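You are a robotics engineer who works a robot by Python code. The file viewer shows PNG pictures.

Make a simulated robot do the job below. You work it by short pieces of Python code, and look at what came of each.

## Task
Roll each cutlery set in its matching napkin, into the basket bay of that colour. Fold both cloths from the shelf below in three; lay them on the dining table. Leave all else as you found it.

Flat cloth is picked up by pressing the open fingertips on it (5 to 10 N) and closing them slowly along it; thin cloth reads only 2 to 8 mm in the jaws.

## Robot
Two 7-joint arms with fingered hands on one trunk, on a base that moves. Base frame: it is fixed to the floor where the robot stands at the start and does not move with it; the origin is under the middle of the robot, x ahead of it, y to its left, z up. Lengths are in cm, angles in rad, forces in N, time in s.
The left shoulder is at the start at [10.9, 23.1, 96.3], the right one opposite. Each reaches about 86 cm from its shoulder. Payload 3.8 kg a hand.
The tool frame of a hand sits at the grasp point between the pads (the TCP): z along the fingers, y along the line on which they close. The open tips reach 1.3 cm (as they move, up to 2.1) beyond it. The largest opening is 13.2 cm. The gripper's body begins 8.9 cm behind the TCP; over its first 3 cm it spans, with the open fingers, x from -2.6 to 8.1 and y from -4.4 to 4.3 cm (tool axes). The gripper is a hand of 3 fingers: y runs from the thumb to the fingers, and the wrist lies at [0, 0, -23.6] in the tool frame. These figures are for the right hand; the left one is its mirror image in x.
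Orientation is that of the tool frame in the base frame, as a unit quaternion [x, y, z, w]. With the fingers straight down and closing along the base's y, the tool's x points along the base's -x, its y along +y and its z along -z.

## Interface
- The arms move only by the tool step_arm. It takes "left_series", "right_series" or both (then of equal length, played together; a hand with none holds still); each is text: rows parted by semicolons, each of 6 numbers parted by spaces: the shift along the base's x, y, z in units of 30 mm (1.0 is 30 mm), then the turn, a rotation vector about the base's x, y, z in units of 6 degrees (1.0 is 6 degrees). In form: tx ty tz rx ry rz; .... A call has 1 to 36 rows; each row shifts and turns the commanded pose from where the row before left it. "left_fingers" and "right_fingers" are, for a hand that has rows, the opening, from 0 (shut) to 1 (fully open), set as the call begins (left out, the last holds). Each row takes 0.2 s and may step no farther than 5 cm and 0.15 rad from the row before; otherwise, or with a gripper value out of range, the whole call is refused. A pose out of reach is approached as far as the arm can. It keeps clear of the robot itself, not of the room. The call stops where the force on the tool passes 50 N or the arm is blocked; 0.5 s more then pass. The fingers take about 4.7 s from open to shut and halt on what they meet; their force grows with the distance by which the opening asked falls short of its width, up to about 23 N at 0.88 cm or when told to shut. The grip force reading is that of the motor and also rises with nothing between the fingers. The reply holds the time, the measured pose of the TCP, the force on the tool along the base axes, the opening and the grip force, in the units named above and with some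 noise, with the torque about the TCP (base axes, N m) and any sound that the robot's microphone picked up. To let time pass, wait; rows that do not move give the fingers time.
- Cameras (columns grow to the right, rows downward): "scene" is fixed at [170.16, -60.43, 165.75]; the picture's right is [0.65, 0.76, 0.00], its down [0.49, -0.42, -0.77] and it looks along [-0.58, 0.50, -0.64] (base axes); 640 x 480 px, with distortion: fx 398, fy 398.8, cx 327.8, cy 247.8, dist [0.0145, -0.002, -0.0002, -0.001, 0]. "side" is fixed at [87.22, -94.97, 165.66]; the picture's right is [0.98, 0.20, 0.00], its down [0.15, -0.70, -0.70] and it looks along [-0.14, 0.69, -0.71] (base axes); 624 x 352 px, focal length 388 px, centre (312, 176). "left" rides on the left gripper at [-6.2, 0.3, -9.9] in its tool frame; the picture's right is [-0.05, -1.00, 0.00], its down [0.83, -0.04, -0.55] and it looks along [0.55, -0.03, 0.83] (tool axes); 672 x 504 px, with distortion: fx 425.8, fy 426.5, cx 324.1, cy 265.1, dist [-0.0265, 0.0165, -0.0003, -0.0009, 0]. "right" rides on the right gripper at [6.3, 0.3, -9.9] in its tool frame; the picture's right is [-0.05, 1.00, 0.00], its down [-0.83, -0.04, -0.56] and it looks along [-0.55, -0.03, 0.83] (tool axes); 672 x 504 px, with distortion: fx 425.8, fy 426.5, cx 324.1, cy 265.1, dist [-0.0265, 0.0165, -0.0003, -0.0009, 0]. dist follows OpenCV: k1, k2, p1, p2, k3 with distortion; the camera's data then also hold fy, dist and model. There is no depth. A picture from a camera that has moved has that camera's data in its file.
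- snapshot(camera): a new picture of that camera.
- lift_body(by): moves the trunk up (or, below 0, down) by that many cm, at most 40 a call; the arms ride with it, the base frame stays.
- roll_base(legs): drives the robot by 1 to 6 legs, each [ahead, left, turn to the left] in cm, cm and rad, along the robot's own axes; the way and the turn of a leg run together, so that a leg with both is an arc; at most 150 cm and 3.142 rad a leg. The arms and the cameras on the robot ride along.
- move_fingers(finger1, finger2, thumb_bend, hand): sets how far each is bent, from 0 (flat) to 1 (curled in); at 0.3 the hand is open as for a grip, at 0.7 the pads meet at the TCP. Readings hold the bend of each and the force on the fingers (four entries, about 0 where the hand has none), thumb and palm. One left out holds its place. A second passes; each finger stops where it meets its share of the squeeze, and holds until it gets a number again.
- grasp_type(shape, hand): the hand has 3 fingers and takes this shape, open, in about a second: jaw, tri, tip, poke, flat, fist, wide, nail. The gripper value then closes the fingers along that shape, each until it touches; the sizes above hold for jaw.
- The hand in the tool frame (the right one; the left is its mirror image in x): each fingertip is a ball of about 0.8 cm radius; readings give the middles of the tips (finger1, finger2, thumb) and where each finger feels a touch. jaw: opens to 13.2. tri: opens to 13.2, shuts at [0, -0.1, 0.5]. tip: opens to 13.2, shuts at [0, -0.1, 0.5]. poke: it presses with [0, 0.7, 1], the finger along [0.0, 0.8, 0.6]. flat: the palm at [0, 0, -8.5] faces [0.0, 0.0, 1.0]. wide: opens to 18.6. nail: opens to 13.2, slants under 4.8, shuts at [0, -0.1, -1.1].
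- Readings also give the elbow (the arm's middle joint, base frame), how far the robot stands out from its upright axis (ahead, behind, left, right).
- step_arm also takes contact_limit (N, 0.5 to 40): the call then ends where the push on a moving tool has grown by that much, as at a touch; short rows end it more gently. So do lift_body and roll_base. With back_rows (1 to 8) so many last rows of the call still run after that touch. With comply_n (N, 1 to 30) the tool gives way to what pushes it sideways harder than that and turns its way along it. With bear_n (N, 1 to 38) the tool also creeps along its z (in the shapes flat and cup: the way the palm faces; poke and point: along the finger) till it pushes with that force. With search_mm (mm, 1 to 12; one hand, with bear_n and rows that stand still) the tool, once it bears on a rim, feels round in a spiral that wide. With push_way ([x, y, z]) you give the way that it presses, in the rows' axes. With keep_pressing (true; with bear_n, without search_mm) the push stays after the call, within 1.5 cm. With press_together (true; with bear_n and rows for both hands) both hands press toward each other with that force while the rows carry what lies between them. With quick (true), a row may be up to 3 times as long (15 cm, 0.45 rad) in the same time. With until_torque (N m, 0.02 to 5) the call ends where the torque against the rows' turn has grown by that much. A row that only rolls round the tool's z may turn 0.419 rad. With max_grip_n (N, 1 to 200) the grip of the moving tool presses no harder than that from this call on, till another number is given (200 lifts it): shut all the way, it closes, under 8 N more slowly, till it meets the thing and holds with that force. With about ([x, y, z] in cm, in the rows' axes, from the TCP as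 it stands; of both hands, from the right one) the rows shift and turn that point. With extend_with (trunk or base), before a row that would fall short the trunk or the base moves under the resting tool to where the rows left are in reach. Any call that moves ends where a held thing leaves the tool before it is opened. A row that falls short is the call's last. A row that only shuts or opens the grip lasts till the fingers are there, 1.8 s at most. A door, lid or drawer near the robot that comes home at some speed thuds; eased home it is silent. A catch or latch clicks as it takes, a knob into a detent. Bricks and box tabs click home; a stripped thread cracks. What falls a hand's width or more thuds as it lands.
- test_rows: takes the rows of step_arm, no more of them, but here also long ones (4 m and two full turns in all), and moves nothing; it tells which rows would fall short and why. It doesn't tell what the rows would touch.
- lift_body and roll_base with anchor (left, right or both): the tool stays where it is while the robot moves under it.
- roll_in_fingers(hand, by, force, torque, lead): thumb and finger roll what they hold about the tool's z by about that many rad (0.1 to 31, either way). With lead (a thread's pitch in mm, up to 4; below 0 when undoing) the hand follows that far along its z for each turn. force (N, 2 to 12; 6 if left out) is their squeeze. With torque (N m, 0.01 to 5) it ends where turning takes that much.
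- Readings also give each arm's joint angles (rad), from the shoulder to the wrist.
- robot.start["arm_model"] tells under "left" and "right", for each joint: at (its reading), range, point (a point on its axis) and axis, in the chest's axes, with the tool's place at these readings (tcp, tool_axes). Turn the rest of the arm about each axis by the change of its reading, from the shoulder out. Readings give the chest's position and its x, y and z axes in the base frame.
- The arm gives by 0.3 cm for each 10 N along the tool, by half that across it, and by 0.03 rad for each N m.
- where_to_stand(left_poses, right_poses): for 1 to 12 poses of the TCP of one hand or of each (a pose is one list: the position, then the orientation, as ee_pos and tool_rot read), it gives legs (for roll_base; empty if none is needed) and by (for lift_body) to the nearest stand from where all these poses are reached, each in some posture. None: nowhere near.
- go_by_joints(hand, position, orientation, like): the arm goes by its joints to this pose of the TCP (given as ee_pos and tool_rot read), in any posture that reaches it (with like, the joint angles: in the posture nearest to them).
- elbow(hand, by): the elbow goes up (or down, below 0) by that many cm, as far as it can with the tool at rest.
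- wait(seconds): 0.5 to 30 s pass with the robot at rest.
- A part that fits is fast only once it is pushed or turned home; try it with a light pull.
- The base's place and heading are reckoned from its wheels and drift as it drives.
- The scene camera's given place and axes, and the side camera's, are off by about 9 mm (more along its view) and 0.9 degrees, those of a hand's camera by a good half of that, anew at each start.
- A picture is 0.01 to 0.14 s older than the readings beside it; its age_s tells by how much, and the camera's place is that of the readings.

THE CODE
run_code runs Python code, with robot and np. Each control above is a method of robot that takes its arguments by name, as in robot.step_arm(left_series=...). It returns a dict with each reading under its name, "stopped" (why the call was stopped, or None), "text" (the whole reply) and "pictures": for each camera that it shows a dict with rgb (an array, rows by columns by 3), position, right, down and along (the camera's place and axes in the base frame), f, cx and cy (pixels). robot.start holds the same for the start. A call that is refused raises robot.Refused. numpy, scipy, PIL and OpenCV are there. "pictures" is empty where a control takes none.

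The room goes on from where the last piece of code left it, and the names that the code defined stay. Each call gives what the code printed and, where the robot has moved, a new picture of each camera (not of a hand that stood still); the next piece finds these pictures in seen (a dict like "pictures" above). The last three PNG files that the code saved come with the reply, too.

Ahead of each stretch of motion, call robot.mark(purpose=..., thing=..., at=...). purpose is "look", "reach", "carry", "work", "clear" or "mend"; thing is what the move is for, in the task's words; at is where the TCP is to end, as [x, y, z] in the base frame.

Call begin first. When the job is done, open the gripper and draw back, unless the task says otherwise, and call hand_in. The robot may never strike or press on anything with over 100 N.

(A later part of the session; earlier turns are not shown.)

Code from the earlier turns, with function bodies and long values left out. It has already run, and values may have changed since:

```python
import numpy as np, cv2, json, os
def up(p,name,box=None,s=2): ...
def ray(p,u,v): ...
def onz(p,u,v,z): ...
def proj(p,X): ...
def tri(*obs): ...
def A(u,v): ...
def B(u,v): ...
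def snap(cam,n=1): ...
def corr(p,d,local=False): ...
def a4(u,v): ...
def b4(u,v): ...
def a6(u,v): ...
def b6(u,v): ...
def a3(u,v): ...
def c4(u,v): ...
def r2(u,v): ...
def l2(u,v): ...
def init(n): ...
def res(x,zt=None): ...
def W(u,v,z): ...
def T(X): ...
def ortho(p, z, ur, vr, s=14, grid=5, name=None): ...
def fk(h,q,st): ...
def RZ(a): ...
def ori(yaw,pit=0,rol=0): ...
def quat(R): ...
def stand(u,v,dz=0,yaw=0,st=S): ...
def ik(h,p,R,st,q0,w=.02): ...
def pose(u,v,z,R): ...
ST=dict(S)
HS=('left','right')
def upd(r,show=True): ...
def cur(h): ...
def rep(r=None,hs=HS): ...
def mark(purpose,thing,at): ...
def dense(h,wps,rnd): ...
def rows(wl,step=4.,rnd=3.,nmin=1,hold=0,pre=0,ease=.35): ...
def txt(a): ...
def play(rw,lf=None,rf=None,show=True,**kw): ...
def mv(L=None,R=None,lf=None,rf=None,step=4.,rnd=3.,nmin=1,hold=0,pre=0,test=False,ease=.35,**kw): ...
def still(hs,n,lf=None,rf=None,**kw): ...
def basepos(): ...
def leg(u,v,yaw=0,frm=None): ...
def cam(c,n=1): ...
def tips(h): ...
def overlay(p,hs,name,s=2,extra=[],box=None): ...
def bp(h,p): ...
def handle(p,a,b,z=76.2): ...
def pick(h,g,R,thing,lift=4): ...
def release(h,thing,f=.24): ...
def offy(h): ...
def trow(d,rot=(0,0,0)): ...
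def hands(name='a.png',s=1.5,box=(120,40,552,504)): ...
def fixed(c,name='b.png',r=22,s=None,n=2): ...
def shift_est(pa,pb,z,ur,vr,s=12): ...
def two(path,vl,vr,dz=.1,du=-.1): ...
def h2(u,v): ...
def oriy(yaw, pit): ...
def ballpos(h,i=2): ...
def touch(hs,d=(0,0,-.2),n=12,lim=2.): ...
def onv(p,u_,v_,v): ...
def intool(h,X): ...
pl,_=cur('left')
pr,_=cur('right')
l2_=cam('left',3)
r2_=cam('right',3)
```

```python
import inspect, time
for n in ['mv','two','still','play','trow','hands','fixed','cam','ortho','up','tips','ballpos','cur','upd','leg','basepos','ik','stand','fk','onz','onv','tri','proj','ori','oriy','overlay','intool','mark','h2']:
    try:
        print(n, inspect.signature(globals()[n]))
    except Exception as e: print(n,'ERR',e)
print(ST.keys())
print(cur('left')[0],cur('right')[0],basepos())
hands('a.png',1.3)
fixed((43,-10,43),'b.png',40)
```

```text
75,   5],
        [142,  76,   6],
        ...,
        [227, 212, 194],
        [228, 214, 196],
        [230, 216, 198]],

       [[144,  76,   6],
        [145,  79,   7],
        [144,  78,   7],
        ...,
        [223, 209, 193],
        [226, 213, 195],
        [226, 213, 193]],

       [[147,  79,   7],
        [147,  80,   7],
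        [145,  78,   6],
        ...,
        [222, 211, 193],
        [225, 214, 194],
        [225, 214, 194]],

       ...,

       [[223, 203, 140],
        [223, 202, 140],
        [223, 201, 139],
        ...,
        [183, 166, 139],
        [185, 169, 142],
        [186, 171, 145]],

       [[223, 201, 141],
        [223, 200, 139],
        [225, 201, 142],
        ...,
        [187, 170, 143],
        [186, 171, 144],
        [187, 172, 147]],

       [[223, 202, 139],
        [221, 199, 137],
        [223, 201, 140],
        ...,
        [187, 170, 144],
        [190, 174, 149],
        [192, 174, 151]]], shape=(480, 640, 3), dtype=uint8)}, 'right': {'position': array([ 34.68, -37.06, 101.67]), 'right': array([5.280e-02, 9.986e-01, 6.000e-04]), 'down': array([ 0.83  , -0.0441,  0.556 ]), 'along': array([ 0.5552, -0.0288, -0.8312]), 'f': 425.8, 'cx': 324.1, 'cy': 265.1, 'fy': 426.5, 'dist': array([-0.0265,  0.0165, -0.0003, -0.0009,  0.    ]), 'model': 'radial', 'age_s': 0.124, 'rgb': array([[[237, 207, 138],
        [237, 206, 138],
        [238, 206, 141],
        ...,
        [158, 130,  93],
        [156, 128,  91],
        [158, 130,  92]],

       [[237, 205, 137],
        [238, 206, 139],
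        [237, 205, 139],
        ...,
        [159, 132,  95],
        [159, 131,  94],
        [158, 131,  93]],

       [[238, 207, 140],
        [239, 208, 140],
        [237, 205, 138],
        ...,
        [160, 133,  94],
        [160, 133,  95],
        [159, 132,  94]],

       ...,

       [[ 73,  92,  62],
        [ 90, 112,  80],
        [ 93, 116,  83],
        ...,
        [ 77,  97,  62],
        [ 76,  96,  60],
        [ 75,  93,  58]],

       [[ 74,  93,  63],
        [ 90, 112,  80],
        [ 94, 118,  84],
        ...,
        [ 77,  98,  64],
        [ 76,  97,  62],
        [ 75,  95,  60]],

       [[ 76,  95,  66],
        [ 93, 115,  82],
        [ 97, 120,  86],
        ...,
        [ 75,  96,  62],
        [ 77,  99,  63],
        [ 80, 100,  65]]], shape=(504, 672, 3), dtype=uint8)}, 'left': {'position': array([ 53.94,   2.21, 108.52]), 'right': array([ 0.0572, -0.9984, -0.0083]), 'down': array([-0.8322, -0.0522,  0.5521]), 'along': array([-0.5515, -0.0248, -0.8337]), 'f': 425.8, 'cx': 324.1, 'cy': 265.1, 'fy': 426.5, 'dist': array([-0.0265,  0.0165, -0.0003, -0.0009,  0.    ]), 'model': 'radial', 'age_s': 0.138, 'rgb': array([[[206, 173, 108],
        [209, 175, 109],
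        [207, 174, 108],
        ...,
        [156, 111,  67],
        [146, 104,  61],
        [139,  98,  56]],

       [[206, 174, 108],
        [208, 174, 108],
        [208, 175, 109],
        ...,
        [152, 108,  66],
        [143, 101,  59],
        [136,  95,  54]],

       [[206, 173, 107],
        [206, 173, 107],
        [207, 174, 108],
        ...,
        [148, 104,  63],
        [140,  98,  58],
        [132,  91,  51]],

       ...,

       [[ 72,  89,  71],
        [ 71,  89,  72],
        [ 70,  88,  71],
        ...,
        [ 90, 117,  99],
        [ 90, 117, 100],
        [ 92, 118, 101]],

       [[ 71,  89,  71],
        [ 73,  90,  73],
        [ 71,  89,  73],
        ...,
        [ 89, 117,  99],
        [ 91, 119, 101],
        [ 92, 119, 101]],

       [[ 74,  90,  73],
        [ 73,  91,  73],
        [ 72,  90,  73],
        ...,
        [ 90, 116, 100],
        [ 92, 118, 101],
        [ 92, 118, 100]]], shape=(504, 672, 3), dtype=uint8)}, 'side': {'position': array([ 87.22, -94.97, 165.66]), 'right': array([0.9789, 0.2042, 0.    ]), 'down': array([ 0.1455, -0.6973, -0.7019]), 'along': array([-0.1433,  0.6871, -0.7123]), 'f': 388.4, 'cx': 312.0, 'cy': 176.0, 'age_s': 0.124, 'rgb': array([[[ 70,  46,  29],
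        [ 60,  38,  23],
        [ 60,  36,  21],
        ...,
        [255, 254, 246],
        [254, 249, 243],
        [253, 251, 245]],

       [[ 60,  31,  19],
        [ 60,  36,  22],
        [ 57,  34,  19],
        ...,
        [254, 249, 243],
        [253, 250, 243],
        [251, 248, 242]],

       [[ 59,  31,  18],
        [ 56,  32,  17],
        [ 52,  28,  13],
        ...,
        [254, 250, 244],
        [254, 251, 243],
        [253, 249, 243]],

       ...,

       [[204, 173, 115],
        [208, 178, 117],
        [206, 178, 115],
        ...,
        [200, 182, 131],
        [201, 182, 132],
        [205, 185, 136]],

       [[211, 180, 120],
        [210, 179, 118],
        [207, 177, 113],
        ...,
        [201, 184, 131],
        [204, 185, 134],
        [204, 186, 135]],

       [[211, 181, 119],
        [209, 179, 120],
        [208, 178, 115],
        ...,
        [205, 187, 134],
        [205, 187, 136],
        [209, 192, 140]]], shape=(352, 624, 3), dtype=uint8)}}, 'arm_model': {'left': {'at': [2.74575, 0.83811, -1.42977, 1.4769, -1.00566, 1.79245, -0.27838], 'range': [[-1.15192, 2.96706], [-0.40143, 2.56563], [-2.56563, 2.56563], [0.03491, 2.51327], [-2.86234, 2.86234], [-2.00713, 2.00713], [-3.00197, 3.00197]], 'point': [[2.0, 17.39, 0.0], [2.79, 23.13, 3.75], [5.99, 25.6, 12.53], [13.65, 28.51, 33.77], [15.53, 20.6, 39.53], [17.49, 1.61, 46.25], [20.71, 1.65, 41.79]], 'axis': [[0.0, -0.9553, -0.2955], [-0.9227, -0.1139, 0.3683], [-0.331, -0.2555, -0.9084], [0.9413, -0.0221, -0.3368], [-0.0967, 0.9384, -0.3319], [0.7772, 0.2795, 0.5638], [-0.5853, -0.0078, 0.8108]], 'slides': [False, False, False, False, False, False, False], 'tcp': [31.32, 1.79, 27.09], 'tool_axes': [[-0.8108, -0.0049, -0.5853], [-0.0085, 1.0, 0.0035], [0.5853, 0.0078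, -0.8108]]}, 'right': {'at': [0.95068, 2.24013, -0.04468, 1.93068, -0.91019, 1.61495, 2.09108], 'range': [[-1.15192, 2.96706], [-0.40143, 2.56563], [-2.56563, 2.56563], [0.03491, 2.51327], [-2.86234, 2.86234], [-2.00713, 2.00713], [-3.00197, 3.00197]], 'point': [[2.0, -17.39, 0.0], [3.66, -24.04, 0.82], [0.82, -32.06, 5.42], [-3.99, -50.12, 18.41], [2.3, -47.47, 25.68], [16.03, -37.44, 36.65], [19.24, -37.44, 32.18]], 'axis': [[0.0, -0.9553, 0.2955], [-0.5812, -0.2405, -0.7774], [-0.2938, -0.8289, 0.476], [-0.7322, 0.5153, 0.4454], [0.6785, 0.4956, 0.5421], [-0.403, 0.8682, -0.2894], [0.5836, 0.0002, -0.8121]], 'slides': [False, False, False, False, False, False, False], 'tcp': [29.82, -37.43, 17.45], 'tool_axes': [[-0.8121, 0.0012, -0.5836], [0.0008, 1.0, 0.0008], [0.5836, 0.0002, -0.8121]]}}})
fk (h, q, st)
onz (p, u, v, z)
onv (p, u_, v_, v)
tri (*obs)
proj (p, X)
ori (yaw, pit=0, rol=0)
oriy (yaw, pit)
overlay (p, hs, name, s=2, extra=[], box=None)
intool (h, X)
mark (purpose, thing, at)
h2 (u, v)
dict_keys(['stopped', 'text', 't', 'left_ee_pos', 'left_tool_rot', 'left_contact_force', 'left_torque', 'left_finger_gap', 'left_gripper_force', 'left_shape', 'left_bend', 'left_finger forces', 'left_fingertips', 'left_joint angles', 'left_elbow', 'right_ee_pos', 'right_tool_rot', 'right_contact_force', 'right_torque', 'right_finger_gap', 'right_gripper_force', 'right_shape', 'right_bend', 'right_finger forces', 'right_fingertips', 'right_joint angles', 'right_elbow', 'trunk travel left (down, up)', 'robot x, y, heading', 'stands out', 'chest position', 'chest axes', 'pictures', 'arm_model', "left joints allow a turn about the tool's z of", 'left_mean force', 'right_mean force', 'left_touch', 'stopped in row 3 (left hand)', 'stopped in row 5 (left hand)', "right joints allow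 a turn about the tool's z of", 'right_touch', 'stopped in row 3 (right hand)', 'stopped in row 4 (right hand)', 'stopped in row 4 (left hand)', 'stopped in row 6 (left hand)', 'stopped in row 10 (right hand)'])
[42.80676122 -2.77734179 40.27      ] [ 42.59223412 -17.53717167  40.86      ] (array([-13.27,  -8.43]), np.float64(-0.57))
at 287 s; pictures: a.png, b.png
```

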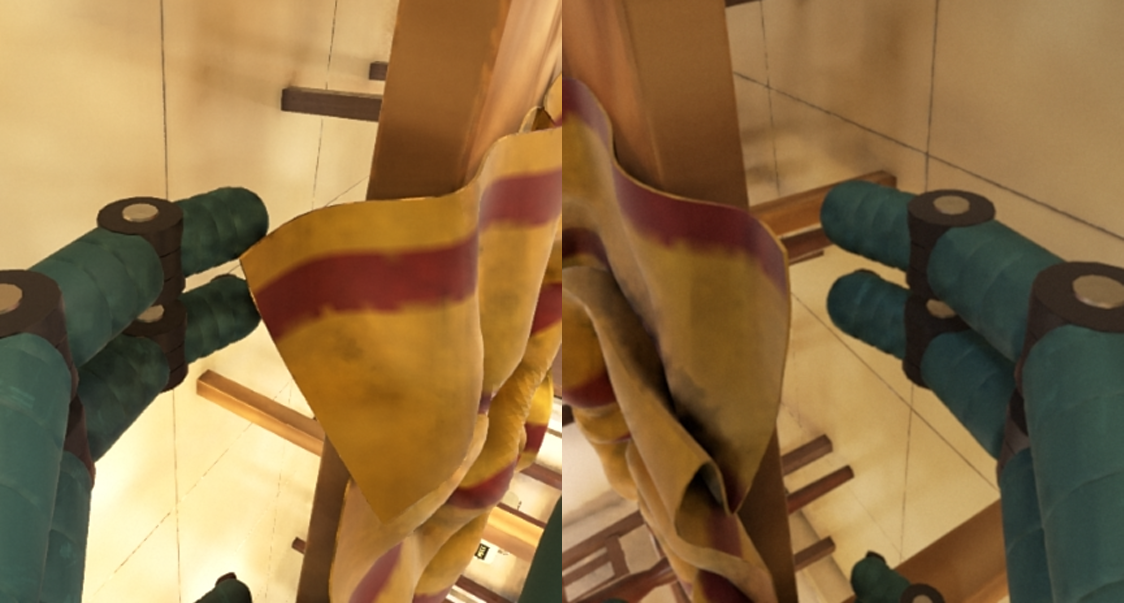

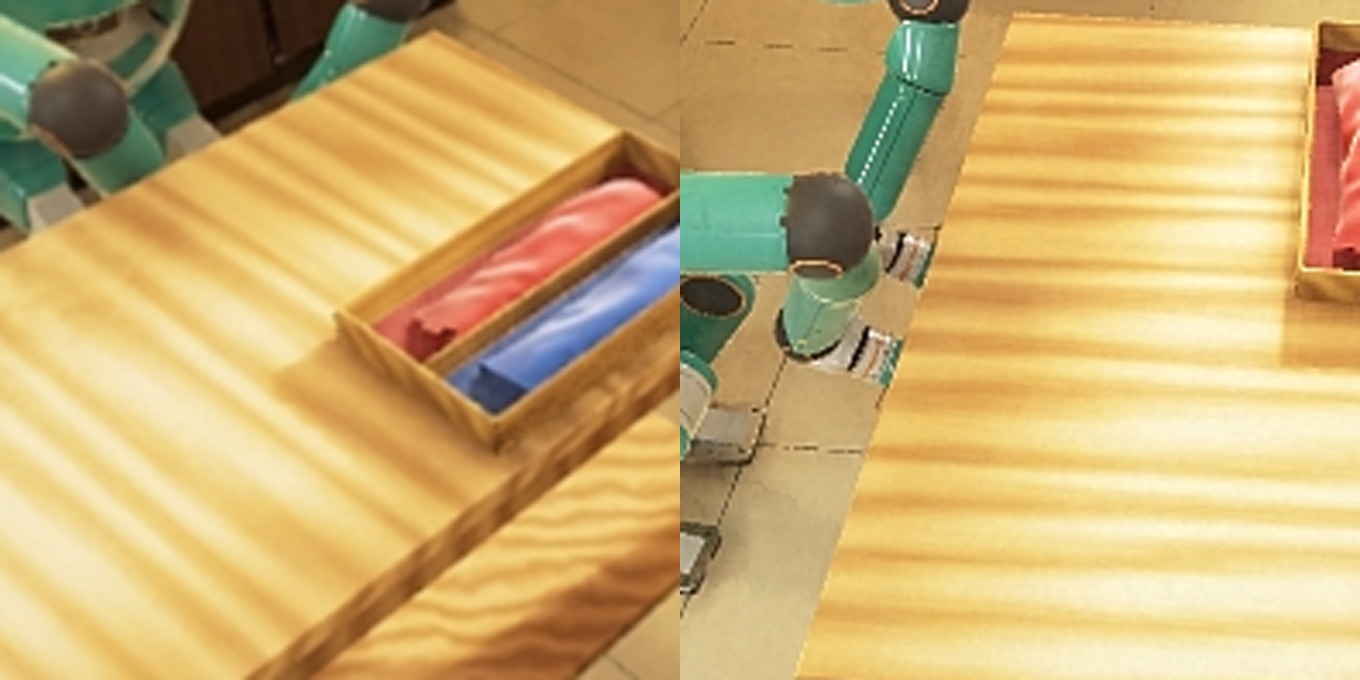

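```python
def sig(f):
    s=inspect.signature(f)
    out=[]
    for k,p in s.parameters.items():
        d=p.default
        out.append(k if d is inspect._empty else f"{k}={repr(d)[:25]}")
    return ', '.join(out)
for n in ['mv','two','still','play','trow','hands','fixed','cam','ortho','up','tips','ballpos','cur','upd','leg','basepos','ik','stand','fk','bp','quat']:
    print(n,'(',sig(globals()[n]),')')
for h in HS:
    print(h,[np.round(ballpos(h,i),2) for i in range(3)], ST[h+'_bend'], ST[h+'_joint angles'])
print(ST['trunk travel left (down, up)'],ST['chest position'],ST['stands out'])
pl=cam('left');pr=cam('right')
up(pl,'a.png',(0,0,672,504),1.6);up(pr,'b.png',(0,0,672,504),1.6)
```

```text
mv ( L=None, R=None, lf=None, rf=None, step=4.0, rnd=3.0, nmin=1, hold=0, pre=0, test=False, ease=0.35, kw )
two ( path, vl, vr, dz=0.1, du=-0.1 )
still ( hs, n, lf=None, rf=None, kw )
play ( rw, lf=None, rf=None, show=True, kw )
trow ( d, rot=(0, 0, 0) )
hands ( name='a.png', s=1.5, box=(120, 40, 552, 504) )
fixed ( c, name='b.png', r=22, s=None, n=2 )
cam ( c, n=1 )
ortho ( p, z, ur, vr, s=14, grid=5, name=None )
up ( p, name, box=None, s=2 )
tips ( h )
ballpos ( h, i=2 )
cur ( h )
upd ( r, show=True )
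leg ( u, v, yaw=0, frm=None )
basepos (  )
ik ( h, p, R, st, q0, w=0.02 )
stand ( u, v, dz=0, yaw=0, st={'stopped': None, 'text': )
fk ( h, q, st )
bp ( h, p )
quat ( R )
left [array([42.79, -1.59, 39.38]), array([42.8 , -3.95, 39.31]), array([47.37, -2.8 , 48.08])] [0.7, 0.7, 0.2] [2.213, 0.424, -2.347, 1.89, -2.848, 1.524, 2.642]
right [array([ 42.59, -18.75,  39.9 ]), array([ 42.54, -16.35,  39.86]), array([ 46.98, -17.48,  48.51])] [0.7, 0.7, 0.32] [2.325, 0.393, -2.56, 1.981, -2.864, 1.484, 2.852]
[-12.5, 35.7] [-2.52, -8.85, 82.63] [62.0, 30.0, 30.0, 30.0]
at 287 s; pictures: a.png, b.png
```

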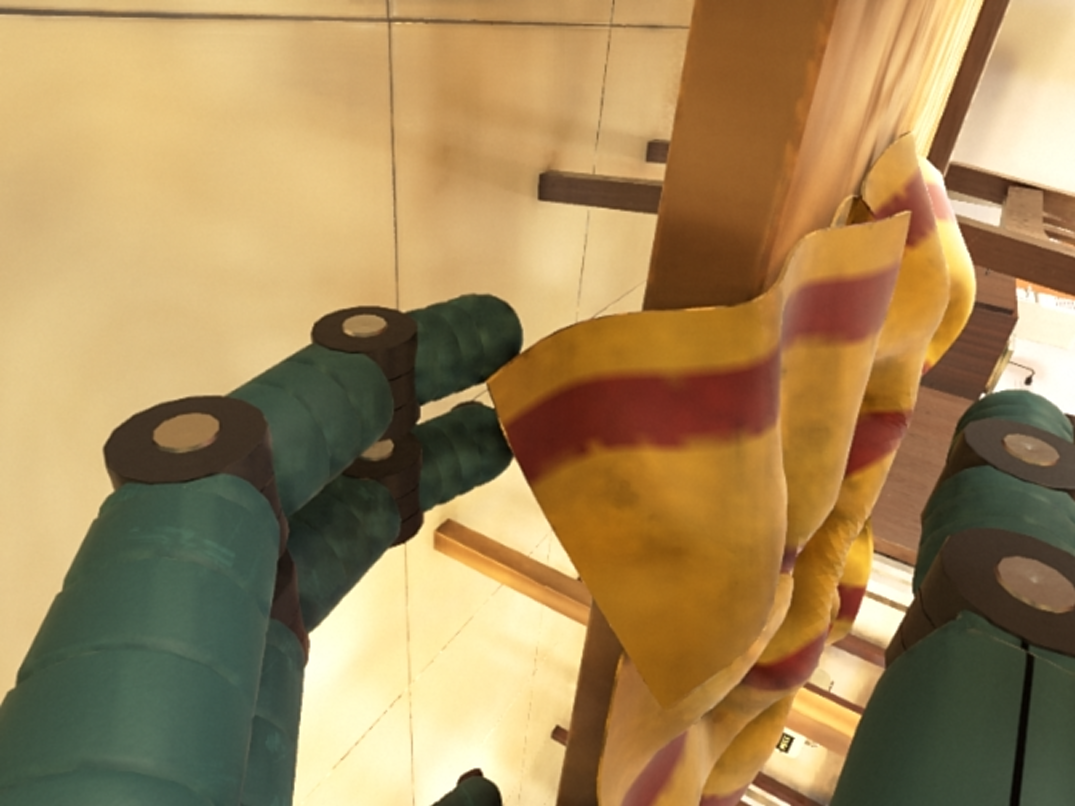

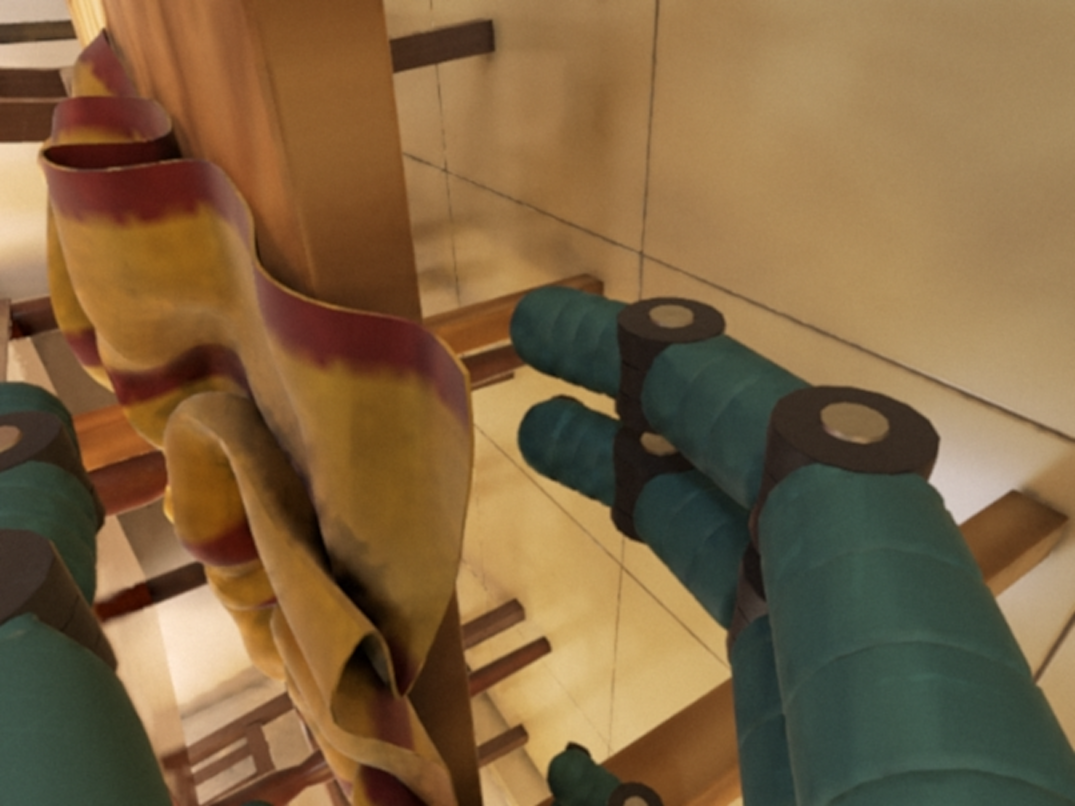

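```python
mark('mend','yellow cloth',(41.7,-2.5,44.7))
R58=ori(0,58)
L=[((42.55,-2.6,42.0),R58),((41.9,-2.5,43.5),R58),((41.7,-2.5,44.6),R58)]
R=[((42.45,-17.6,42.0),R58),((41.8,-17.7,43.4),R58),((41.55,-17.7,44.6),R58)]
r=mv(L=L,R=R,step=1.0,rnd=0.8)
for h in HS:
    print(h,[np.round(ballpos(h,i),2) for i in range(3)], ST[h+'_bend'], ST[h+'_joint angles'],ST[h+'_finger forces'])
hands('a.png',1.4,(60,0,612,504))
```

```text
t 288.9 stopped: None {}
  l [41.72 -2.53 44.61] F [-0.2  0.1  0.1] gap 8.29 grip 0.2 ff [0.0, 0.0, 0.1, 0.0, 0.0, 0.0] q [ 2.31  0.48 -2.32  2.05 -2.81  1.58  2.63]
  r [ 41.48 -17.74  44.56] F [-1.4 -0.7  0.9] gap 8.18 grip 0.0 ff [0.1, 0.0, 0.0, 0.0, 0.0, 0.1] q [ 2.4   0.46 -2.52  2.12 -2.86  1.54  2.83]
left [array([41.7 , -1.34, 43.72]), array([41.7 , -3.7 , 43.65]), array([46.17, -2.57, 52.33])] [0.7, 0.7, 0.18] [2.307, 0.476, -2.323, 2.047, -2.81, 1.581, 2.634] [0.0, 0.0, 0.1, 0.0, 0.0, 0.0]
right [array([ 41.48, -18.94,  43.58]), array([ 41.43, -16.54,  43.58]), array([ 45.98, -17.78,  52.14])] [0.7, 0.7, 0.3] [2.395, 0.459, -2.524, 2.121, -2.859, 1.538, 2.829] [0.1, 0.0, 0.0, 0.0, 0.0, 0.1]
at 289 s; pictures: scene, right, left, side, a.png
```

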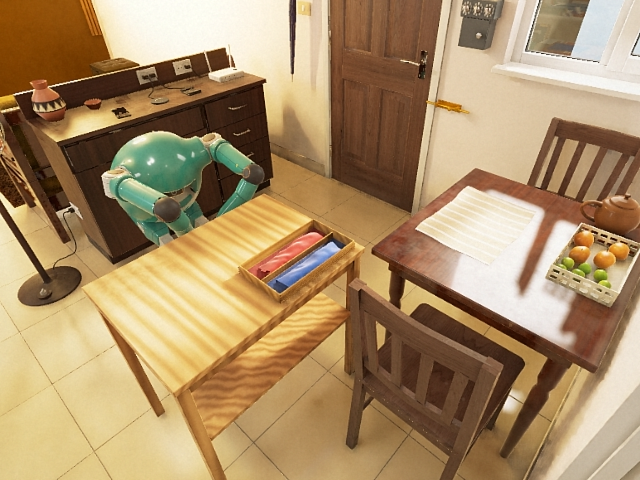

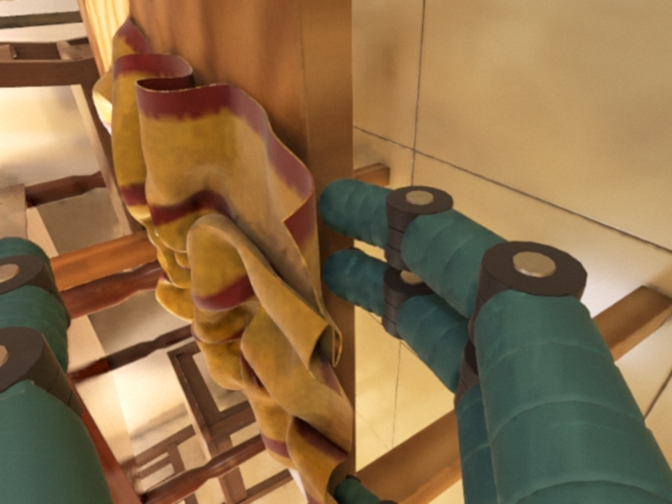

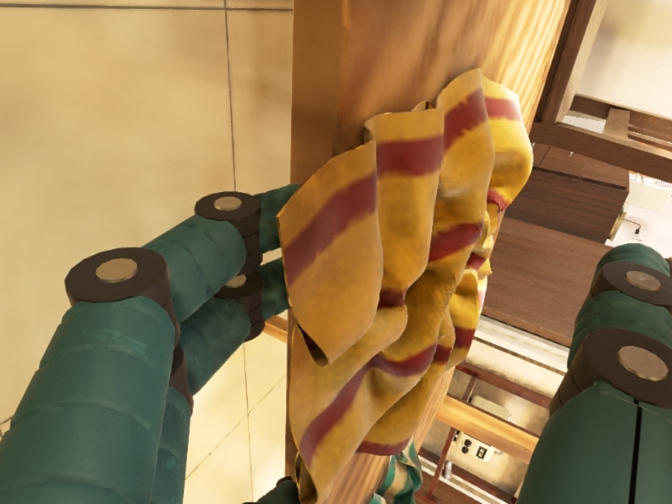

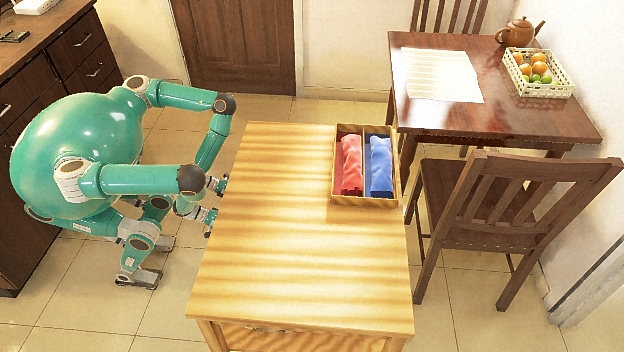

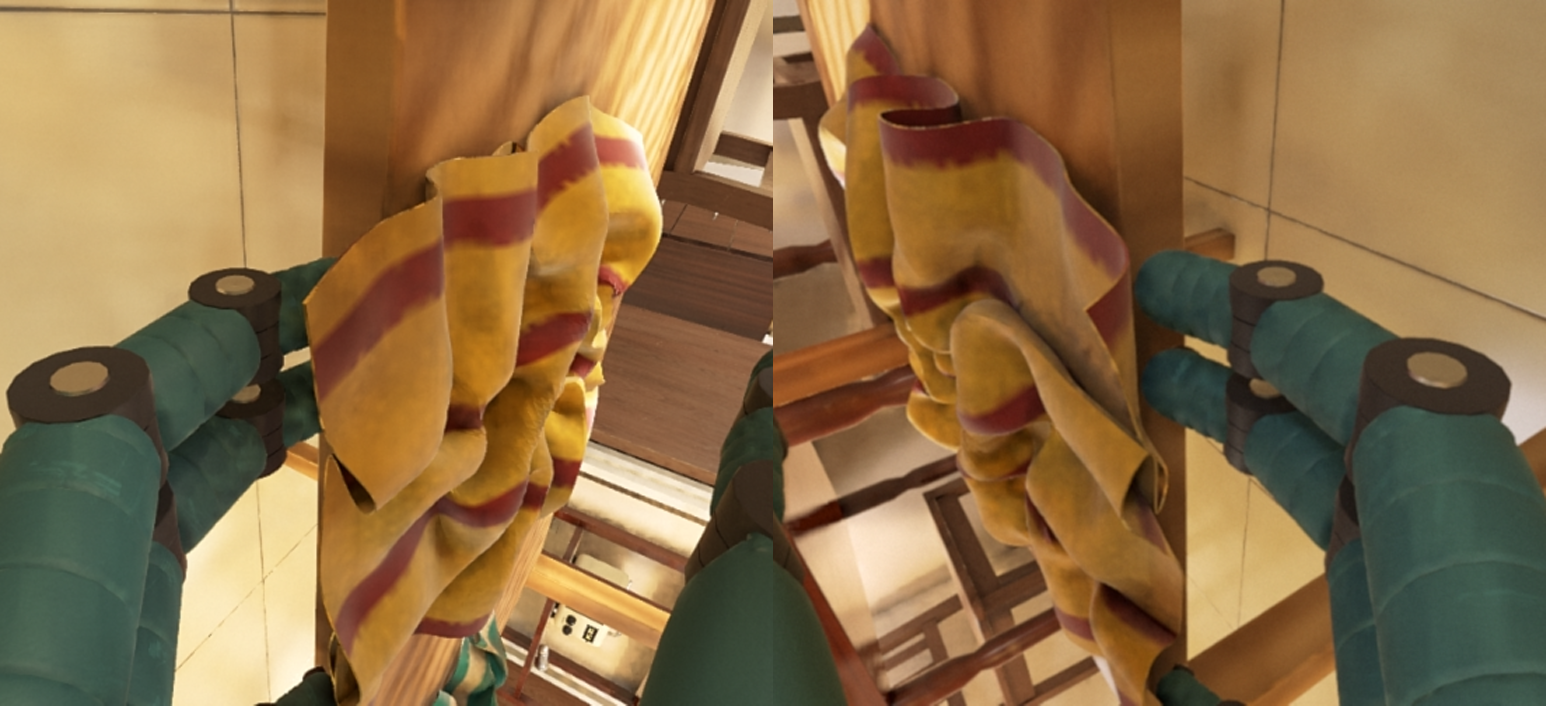

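```python
pr=cam('right',2);pl=cam('left',2)
print('cam',T(pr['position']))
for nm,(px,py) in dict(tip=(285,222),bulge=(313,187),mid=(270,135),low=(322,290),ball1=(340,203),ball2=(345,272)).items():
    print(nm,[np.round(T(onv(pr,px,py,v)),1) if False else np.round(onv(pr,px,py,v),1) for v in (-20.5,-19.5,-18.5,-17.5,-16.5)])
up(pr,'a.png',(180,60,460,400),3.5)
up(pl,'b.png',(180,120,460,504),3)
```

```text
cam [ 32.81393529 -23.98570562  49.4225642 ]
tip [array([ 38.9, -20.5,  46.7]), array([ 40.7, -19.5,  45.9]), array([ 42.4, -18.5,  45.1]), array([ 44.2, -17.5,  44.3]), array([ 45.9, -16.5,  43.5])]
bulge [array([ 39.9, -20.5,  45.5]), array([ 42. , -19.5,  44.4]), array([ 44. , -18.5,  43.3]), array([ 46.1, -17.5,  42.1]), array([ 48.1, -16.5,  41. ])]
mid [array([ 43.8, -20.5,  44.6]), array([ 47. , -19.5,  43.2]), array([ 50.1, -18.5,  41.9]), array([ 53.3, -17.5,  40.5]), array([ 56.4, -16.5,  39.1])]
low [array([ 36.9, -20.5,  47.2]), array([ 38. , -19.5,  46.5]), array([ 39.2, -18.5,  45.9]), array([ 40.3, -17.5,  45.2]), array([ 41.5, -16.5,  44.6])]
ball1 [array([ 39. , -20.5,  45.5]), array([ 40.7, -19.5,  44.4]), array([ 42.5, -18.5,  43.2]), array([ 44.3, -17.5,  42.1]), array([ 46. , -16.5,  41. ])]
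ball2 [array([ 37. , -20.5,  46.7]), array([ 38.2, -19.5,  45.9]), array([ 39.5, -18.5,  45.1]), array([ 40.7, -17.5,  44.3]), array([ 41.9, -16.5,  43.5])]
at 289 s; pictures: a.png, b.png
```

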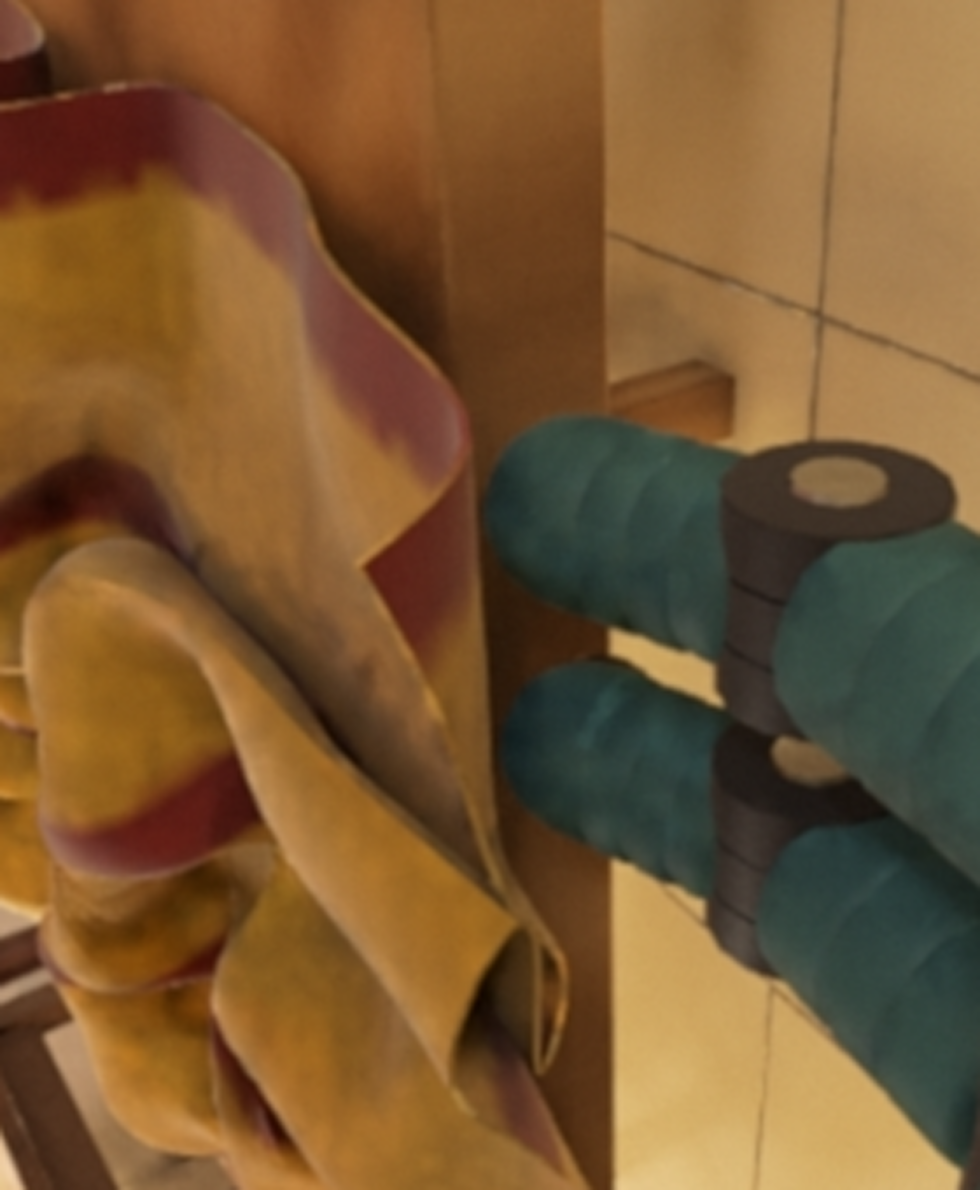

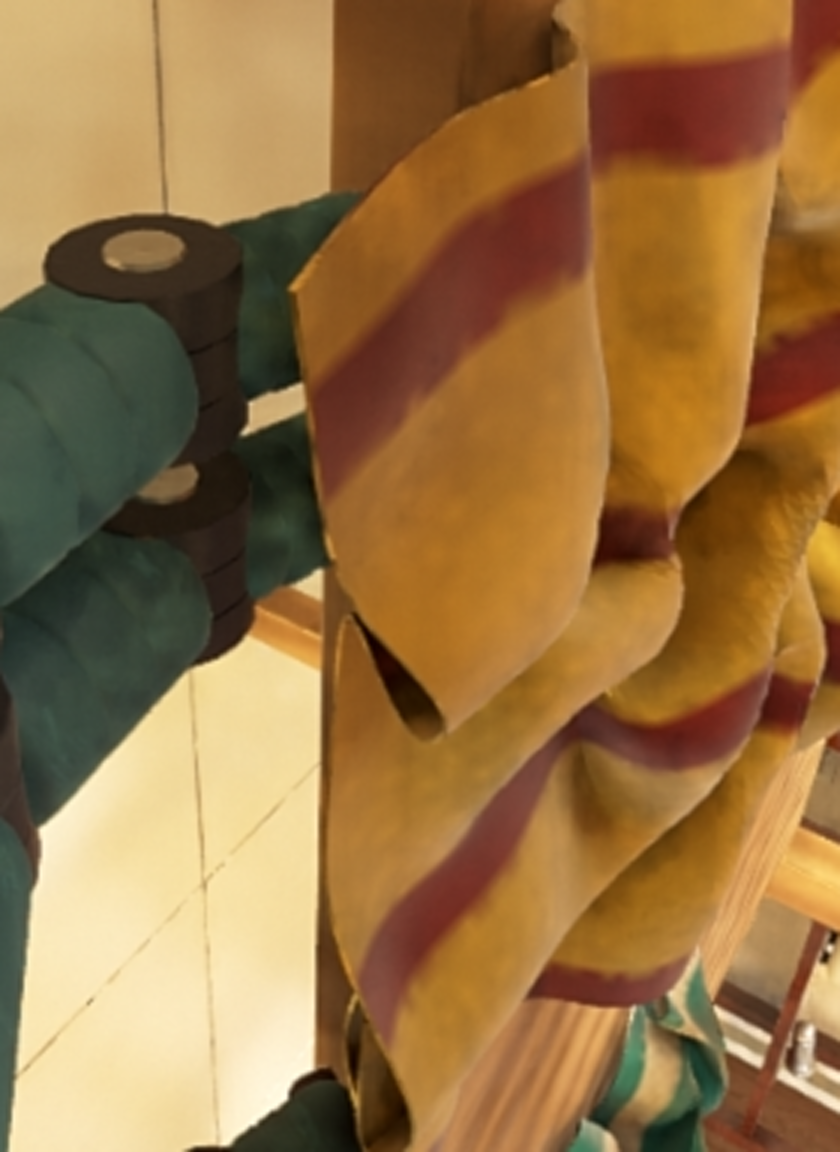

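```python
mark('mend','yellow cloth',(41.8,-18.2,44.9))
r=mv(R=[((41.8,-18.25,44.9),R58)],step=1.0)
r=robot.move_fingers(thumb_bend=0.8,hand='right');upd(r)
r=robot.move_fingers(thumb_bend=0.8,hand='left');upd(r)
for h in HS:
    print(h,[np.round(ballpos(h,i),2) for i in range(3)], ST[h+'_bend'],ST[h+'_finger forces'])
hands('a.png',1.4,(60,0,612,504))
```

```text
t 289.6 stopped: None {}
  r [ 41.85 -18.24  44.95] F [-1.4 -0.7  1. ] gap 8.19 grip 0.0 ff [0.0, 0.0, 0.1, 0.1, 0.0, 0.1] q [ 2.41  0.48 -2.53  2.13 -2.86  1.52  2.82]
t 291.0 stopped: None {}
  l [41.71 -2.53 44.58] F [-0.1  0.1  0.1] gap 8.18 grip 0.1 ff [0.0, 0.1, 0.1, 0.0, 0.0, 0.1] q [ 2.31  0.48 -2.32  2.05 -2.81  1.58  2.63]
  r [ 41.84 -18.23  44.95] F [-1.5 -0.7  0.8] gap 0.22 grip 0.0 ff [0.0, 0.0, 0.1, 0.0, 0.0, 0.0] q [ 2.41  0.48 -2.53  2.13 -2.86  1.52  2.82]
t 292.4 stopped: None {}
  l [41.71 -2.53 44.58] F [-0.1  0.2  0.1] gap 0.29 grip 0.1 ff [0.1, 0.1, 0.0, 0.0, 0.0, 0.1] q [ 2.31  0.48 -2.32  2.05 -2.81  1.58  2.63]
  r [ 41.84 -18.23  44.95] F [-1.4 -0.6  0.9] gap 0.19 grip 0.1 ff [0.1, 0.0, 0.1, 0.0, 0.0, 0.0] q [ 2.41  0.48 -2.53  2.13 -2.86  1.52  2.82]
left [array([41.69, -1.34, 43.69]), array([41.69, -3.7 , 43.62]), array([42.19, -2.53, 44.96])] [0.7, 0.7, 0.71] [0.1, 0.1, 0.0, 0.0, 0.0, 0.1]
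right [array([ 41.73, -19.45,  43.72]), array([ 41.8 , -17.07,  43.75]), array([ 41.4 , -18.22,  44.79])] [0.68, 0.68, 0.76] [0.1, 0.0, 0.1, 0.0, 0.0, 0.0]
at 293 s; pictures: scene, right, left, side, a.png
```

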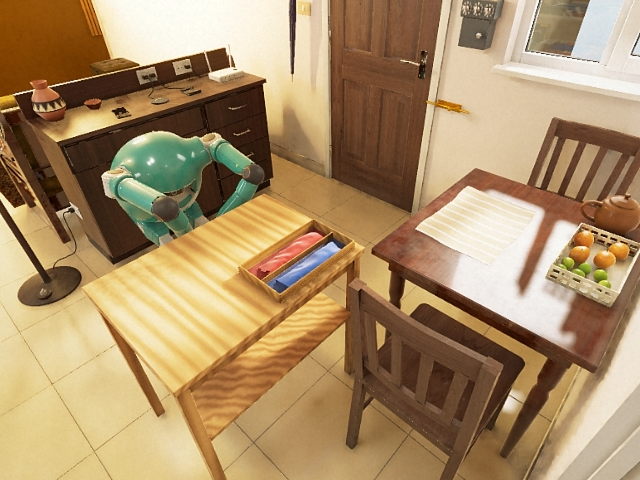

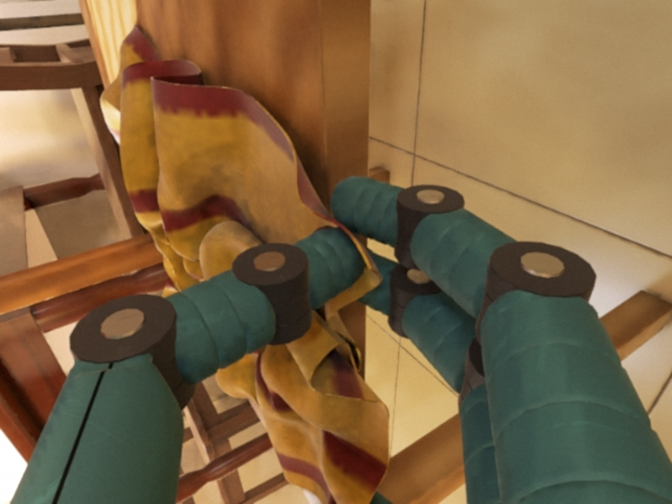

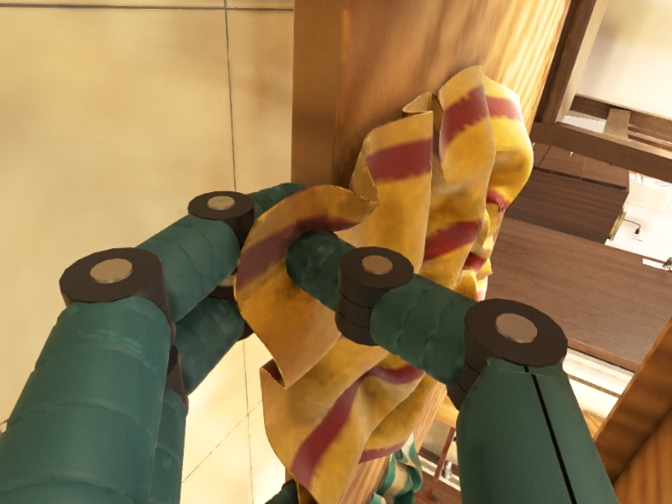

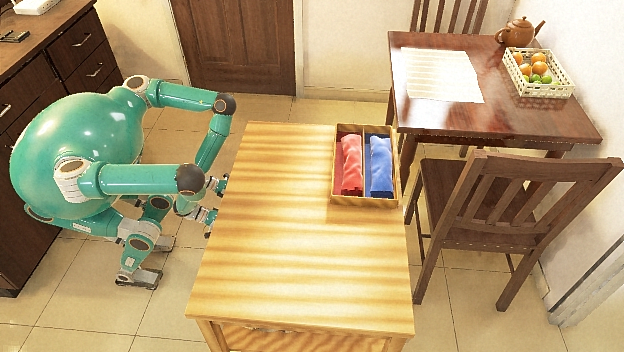

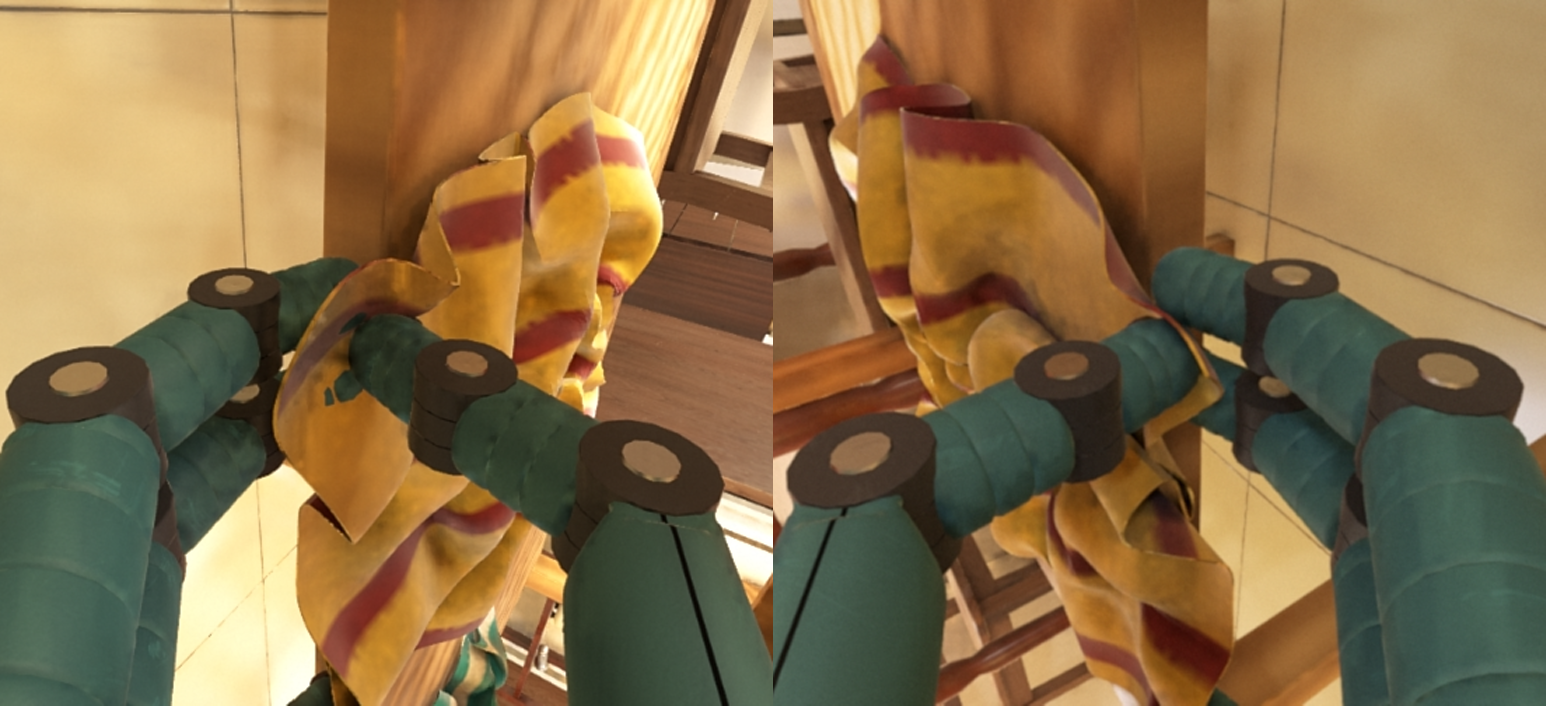

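```python
r=still(HS,3,lf=0,rf=0)
for h in HS:
    print(h,[np.round(ballpos(h,i),2) for i in range(3)], ST[h+'_bend'],ST[h+'_finger forces'])
hands('a.png',1.4,(60,0,612,504))
```

```text
t 293.8 stopped: None {}
  l [41.71 -2.53 44.59] F [-0.1  0.1  0.1] gap 0.0 grip 22.7 ff [0.1, 0.0, 0.0, 0.1, 0.1, 0.0] q [ 2.31  0.48 -2.32  2.05 -2.81  1.58  2.63]
  r [ 41.84 -18.23  44.95] F [-1.5 -0.7  1. ] gap 0.0 grip 22.6 ff [0.0, 0.0, 0.0, 0.0, 0.0, 0.0] q [ 2.41  0.48 -2.53  2.13 -2.86  1.52  2.82]
left [array([42.  , -1.32, 44.33]), array([42.03, -3.74, 44.15]), array([42.36, -2.54, 45.09])] [0.73, 0.72, 0.7] [0.1, 0.0, 0.0, 0.1, 0.1, 0.0]
right [array([ 42.17, -19.43,  44.49]), array([ 42.04, -17.07,  44.59]), array([ 42.46, -18.26,  45.4 ])] [0.72, 0.73, 0.71] [0.0, 0.0, 0.0, 0.0, 0.0, 0.0]
at 294 s; pictures: scene, side, a.png
```

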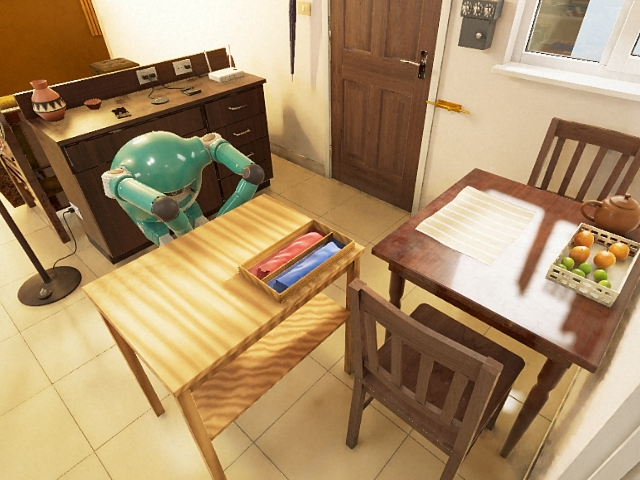

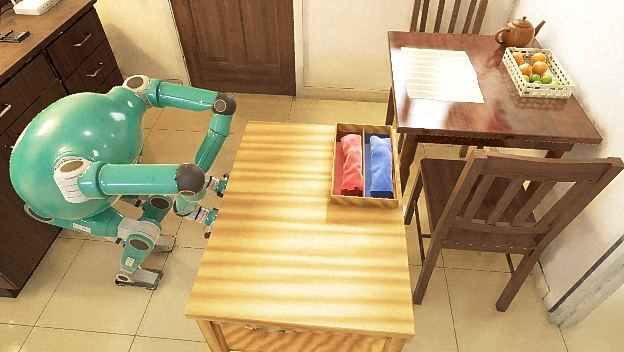

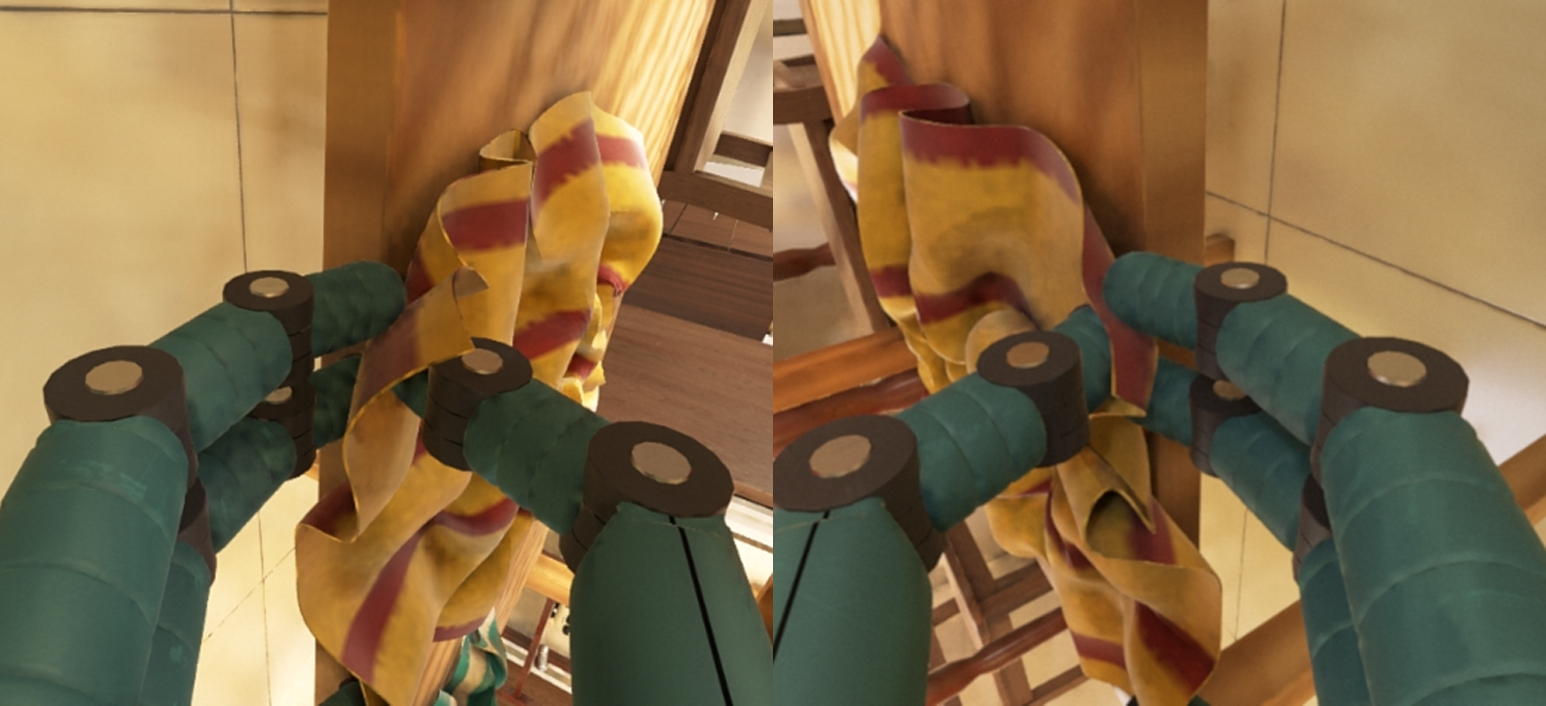

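```python
mark('carry','yellow cloth',(34,-0.5,52))
L=[((38,-1.8,46.5),ori(0,54)),((34,-0.3,52),ori(0,42))]
R=[((38,-19.5,46.7),ori(0,54)),((34,-21.8,52),ori(0,42))]
print(mv(L=L,R=R,step=2.0,test=True))
```

```text
8 right hand would fall short: row 8 (row 8: joint 3, 4 at its end (1 is at the shoulder); short by 0.9 cm and 0.017 rad; the last pose is in reach with the trunk moved by 5.0 cm; with extend_with the robot looks for a place from which the rows are in reach)
left fingertips at the last pose, as now bent (base frame): [[34.4, 3.9, 51.7], [34.8, 1.6, 51.6], [35.2, 2.8, 52.4]]
right fingertips at the last pose, as now bent (base frame): [[37.1, -19.8, 51.6], [36.9, -17.4, 51.7], [37.5, -18.5, 52.2]]
None
at 294 s; pictures: scene, side
```

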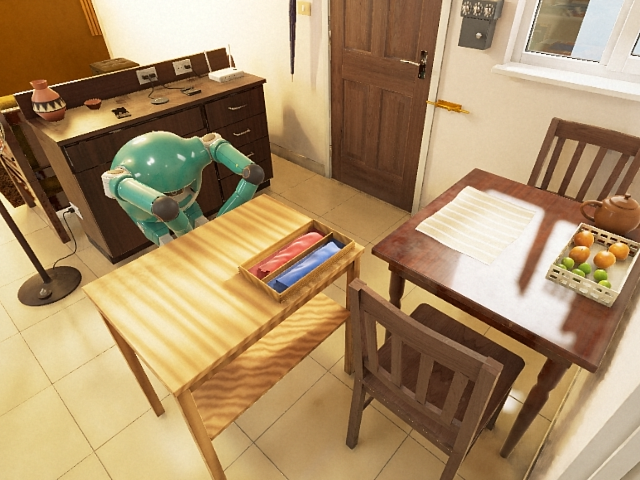

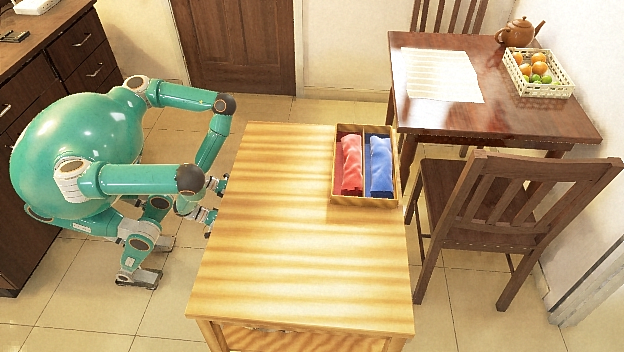

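```python
L=[((38,-1.8,46),ori(0,54)),((34.5,-0.3,47),ori(0,42))]
R=[((38,-19.8,46.2),ori(0,54)),((34.5,-21.8,47),ori(0,42))]
mv(L=L,R=R,step=2.0,test=True)
```

```text
8 every row is in reach
left fingertips at the last pose, as now bent (base frame): [[34.9, 4.0, 46.7], [35.3, 1.6, 46.6], [35.7, 2.9, 47.3]]
right fingertips at the last pose, as now bent (base frame): [[37.6, -19.7, 46.6], [37.4, -17.3, 46.7], [38.0, -18.5, 47.2]]
at 294 s; pictures: scene, side
```

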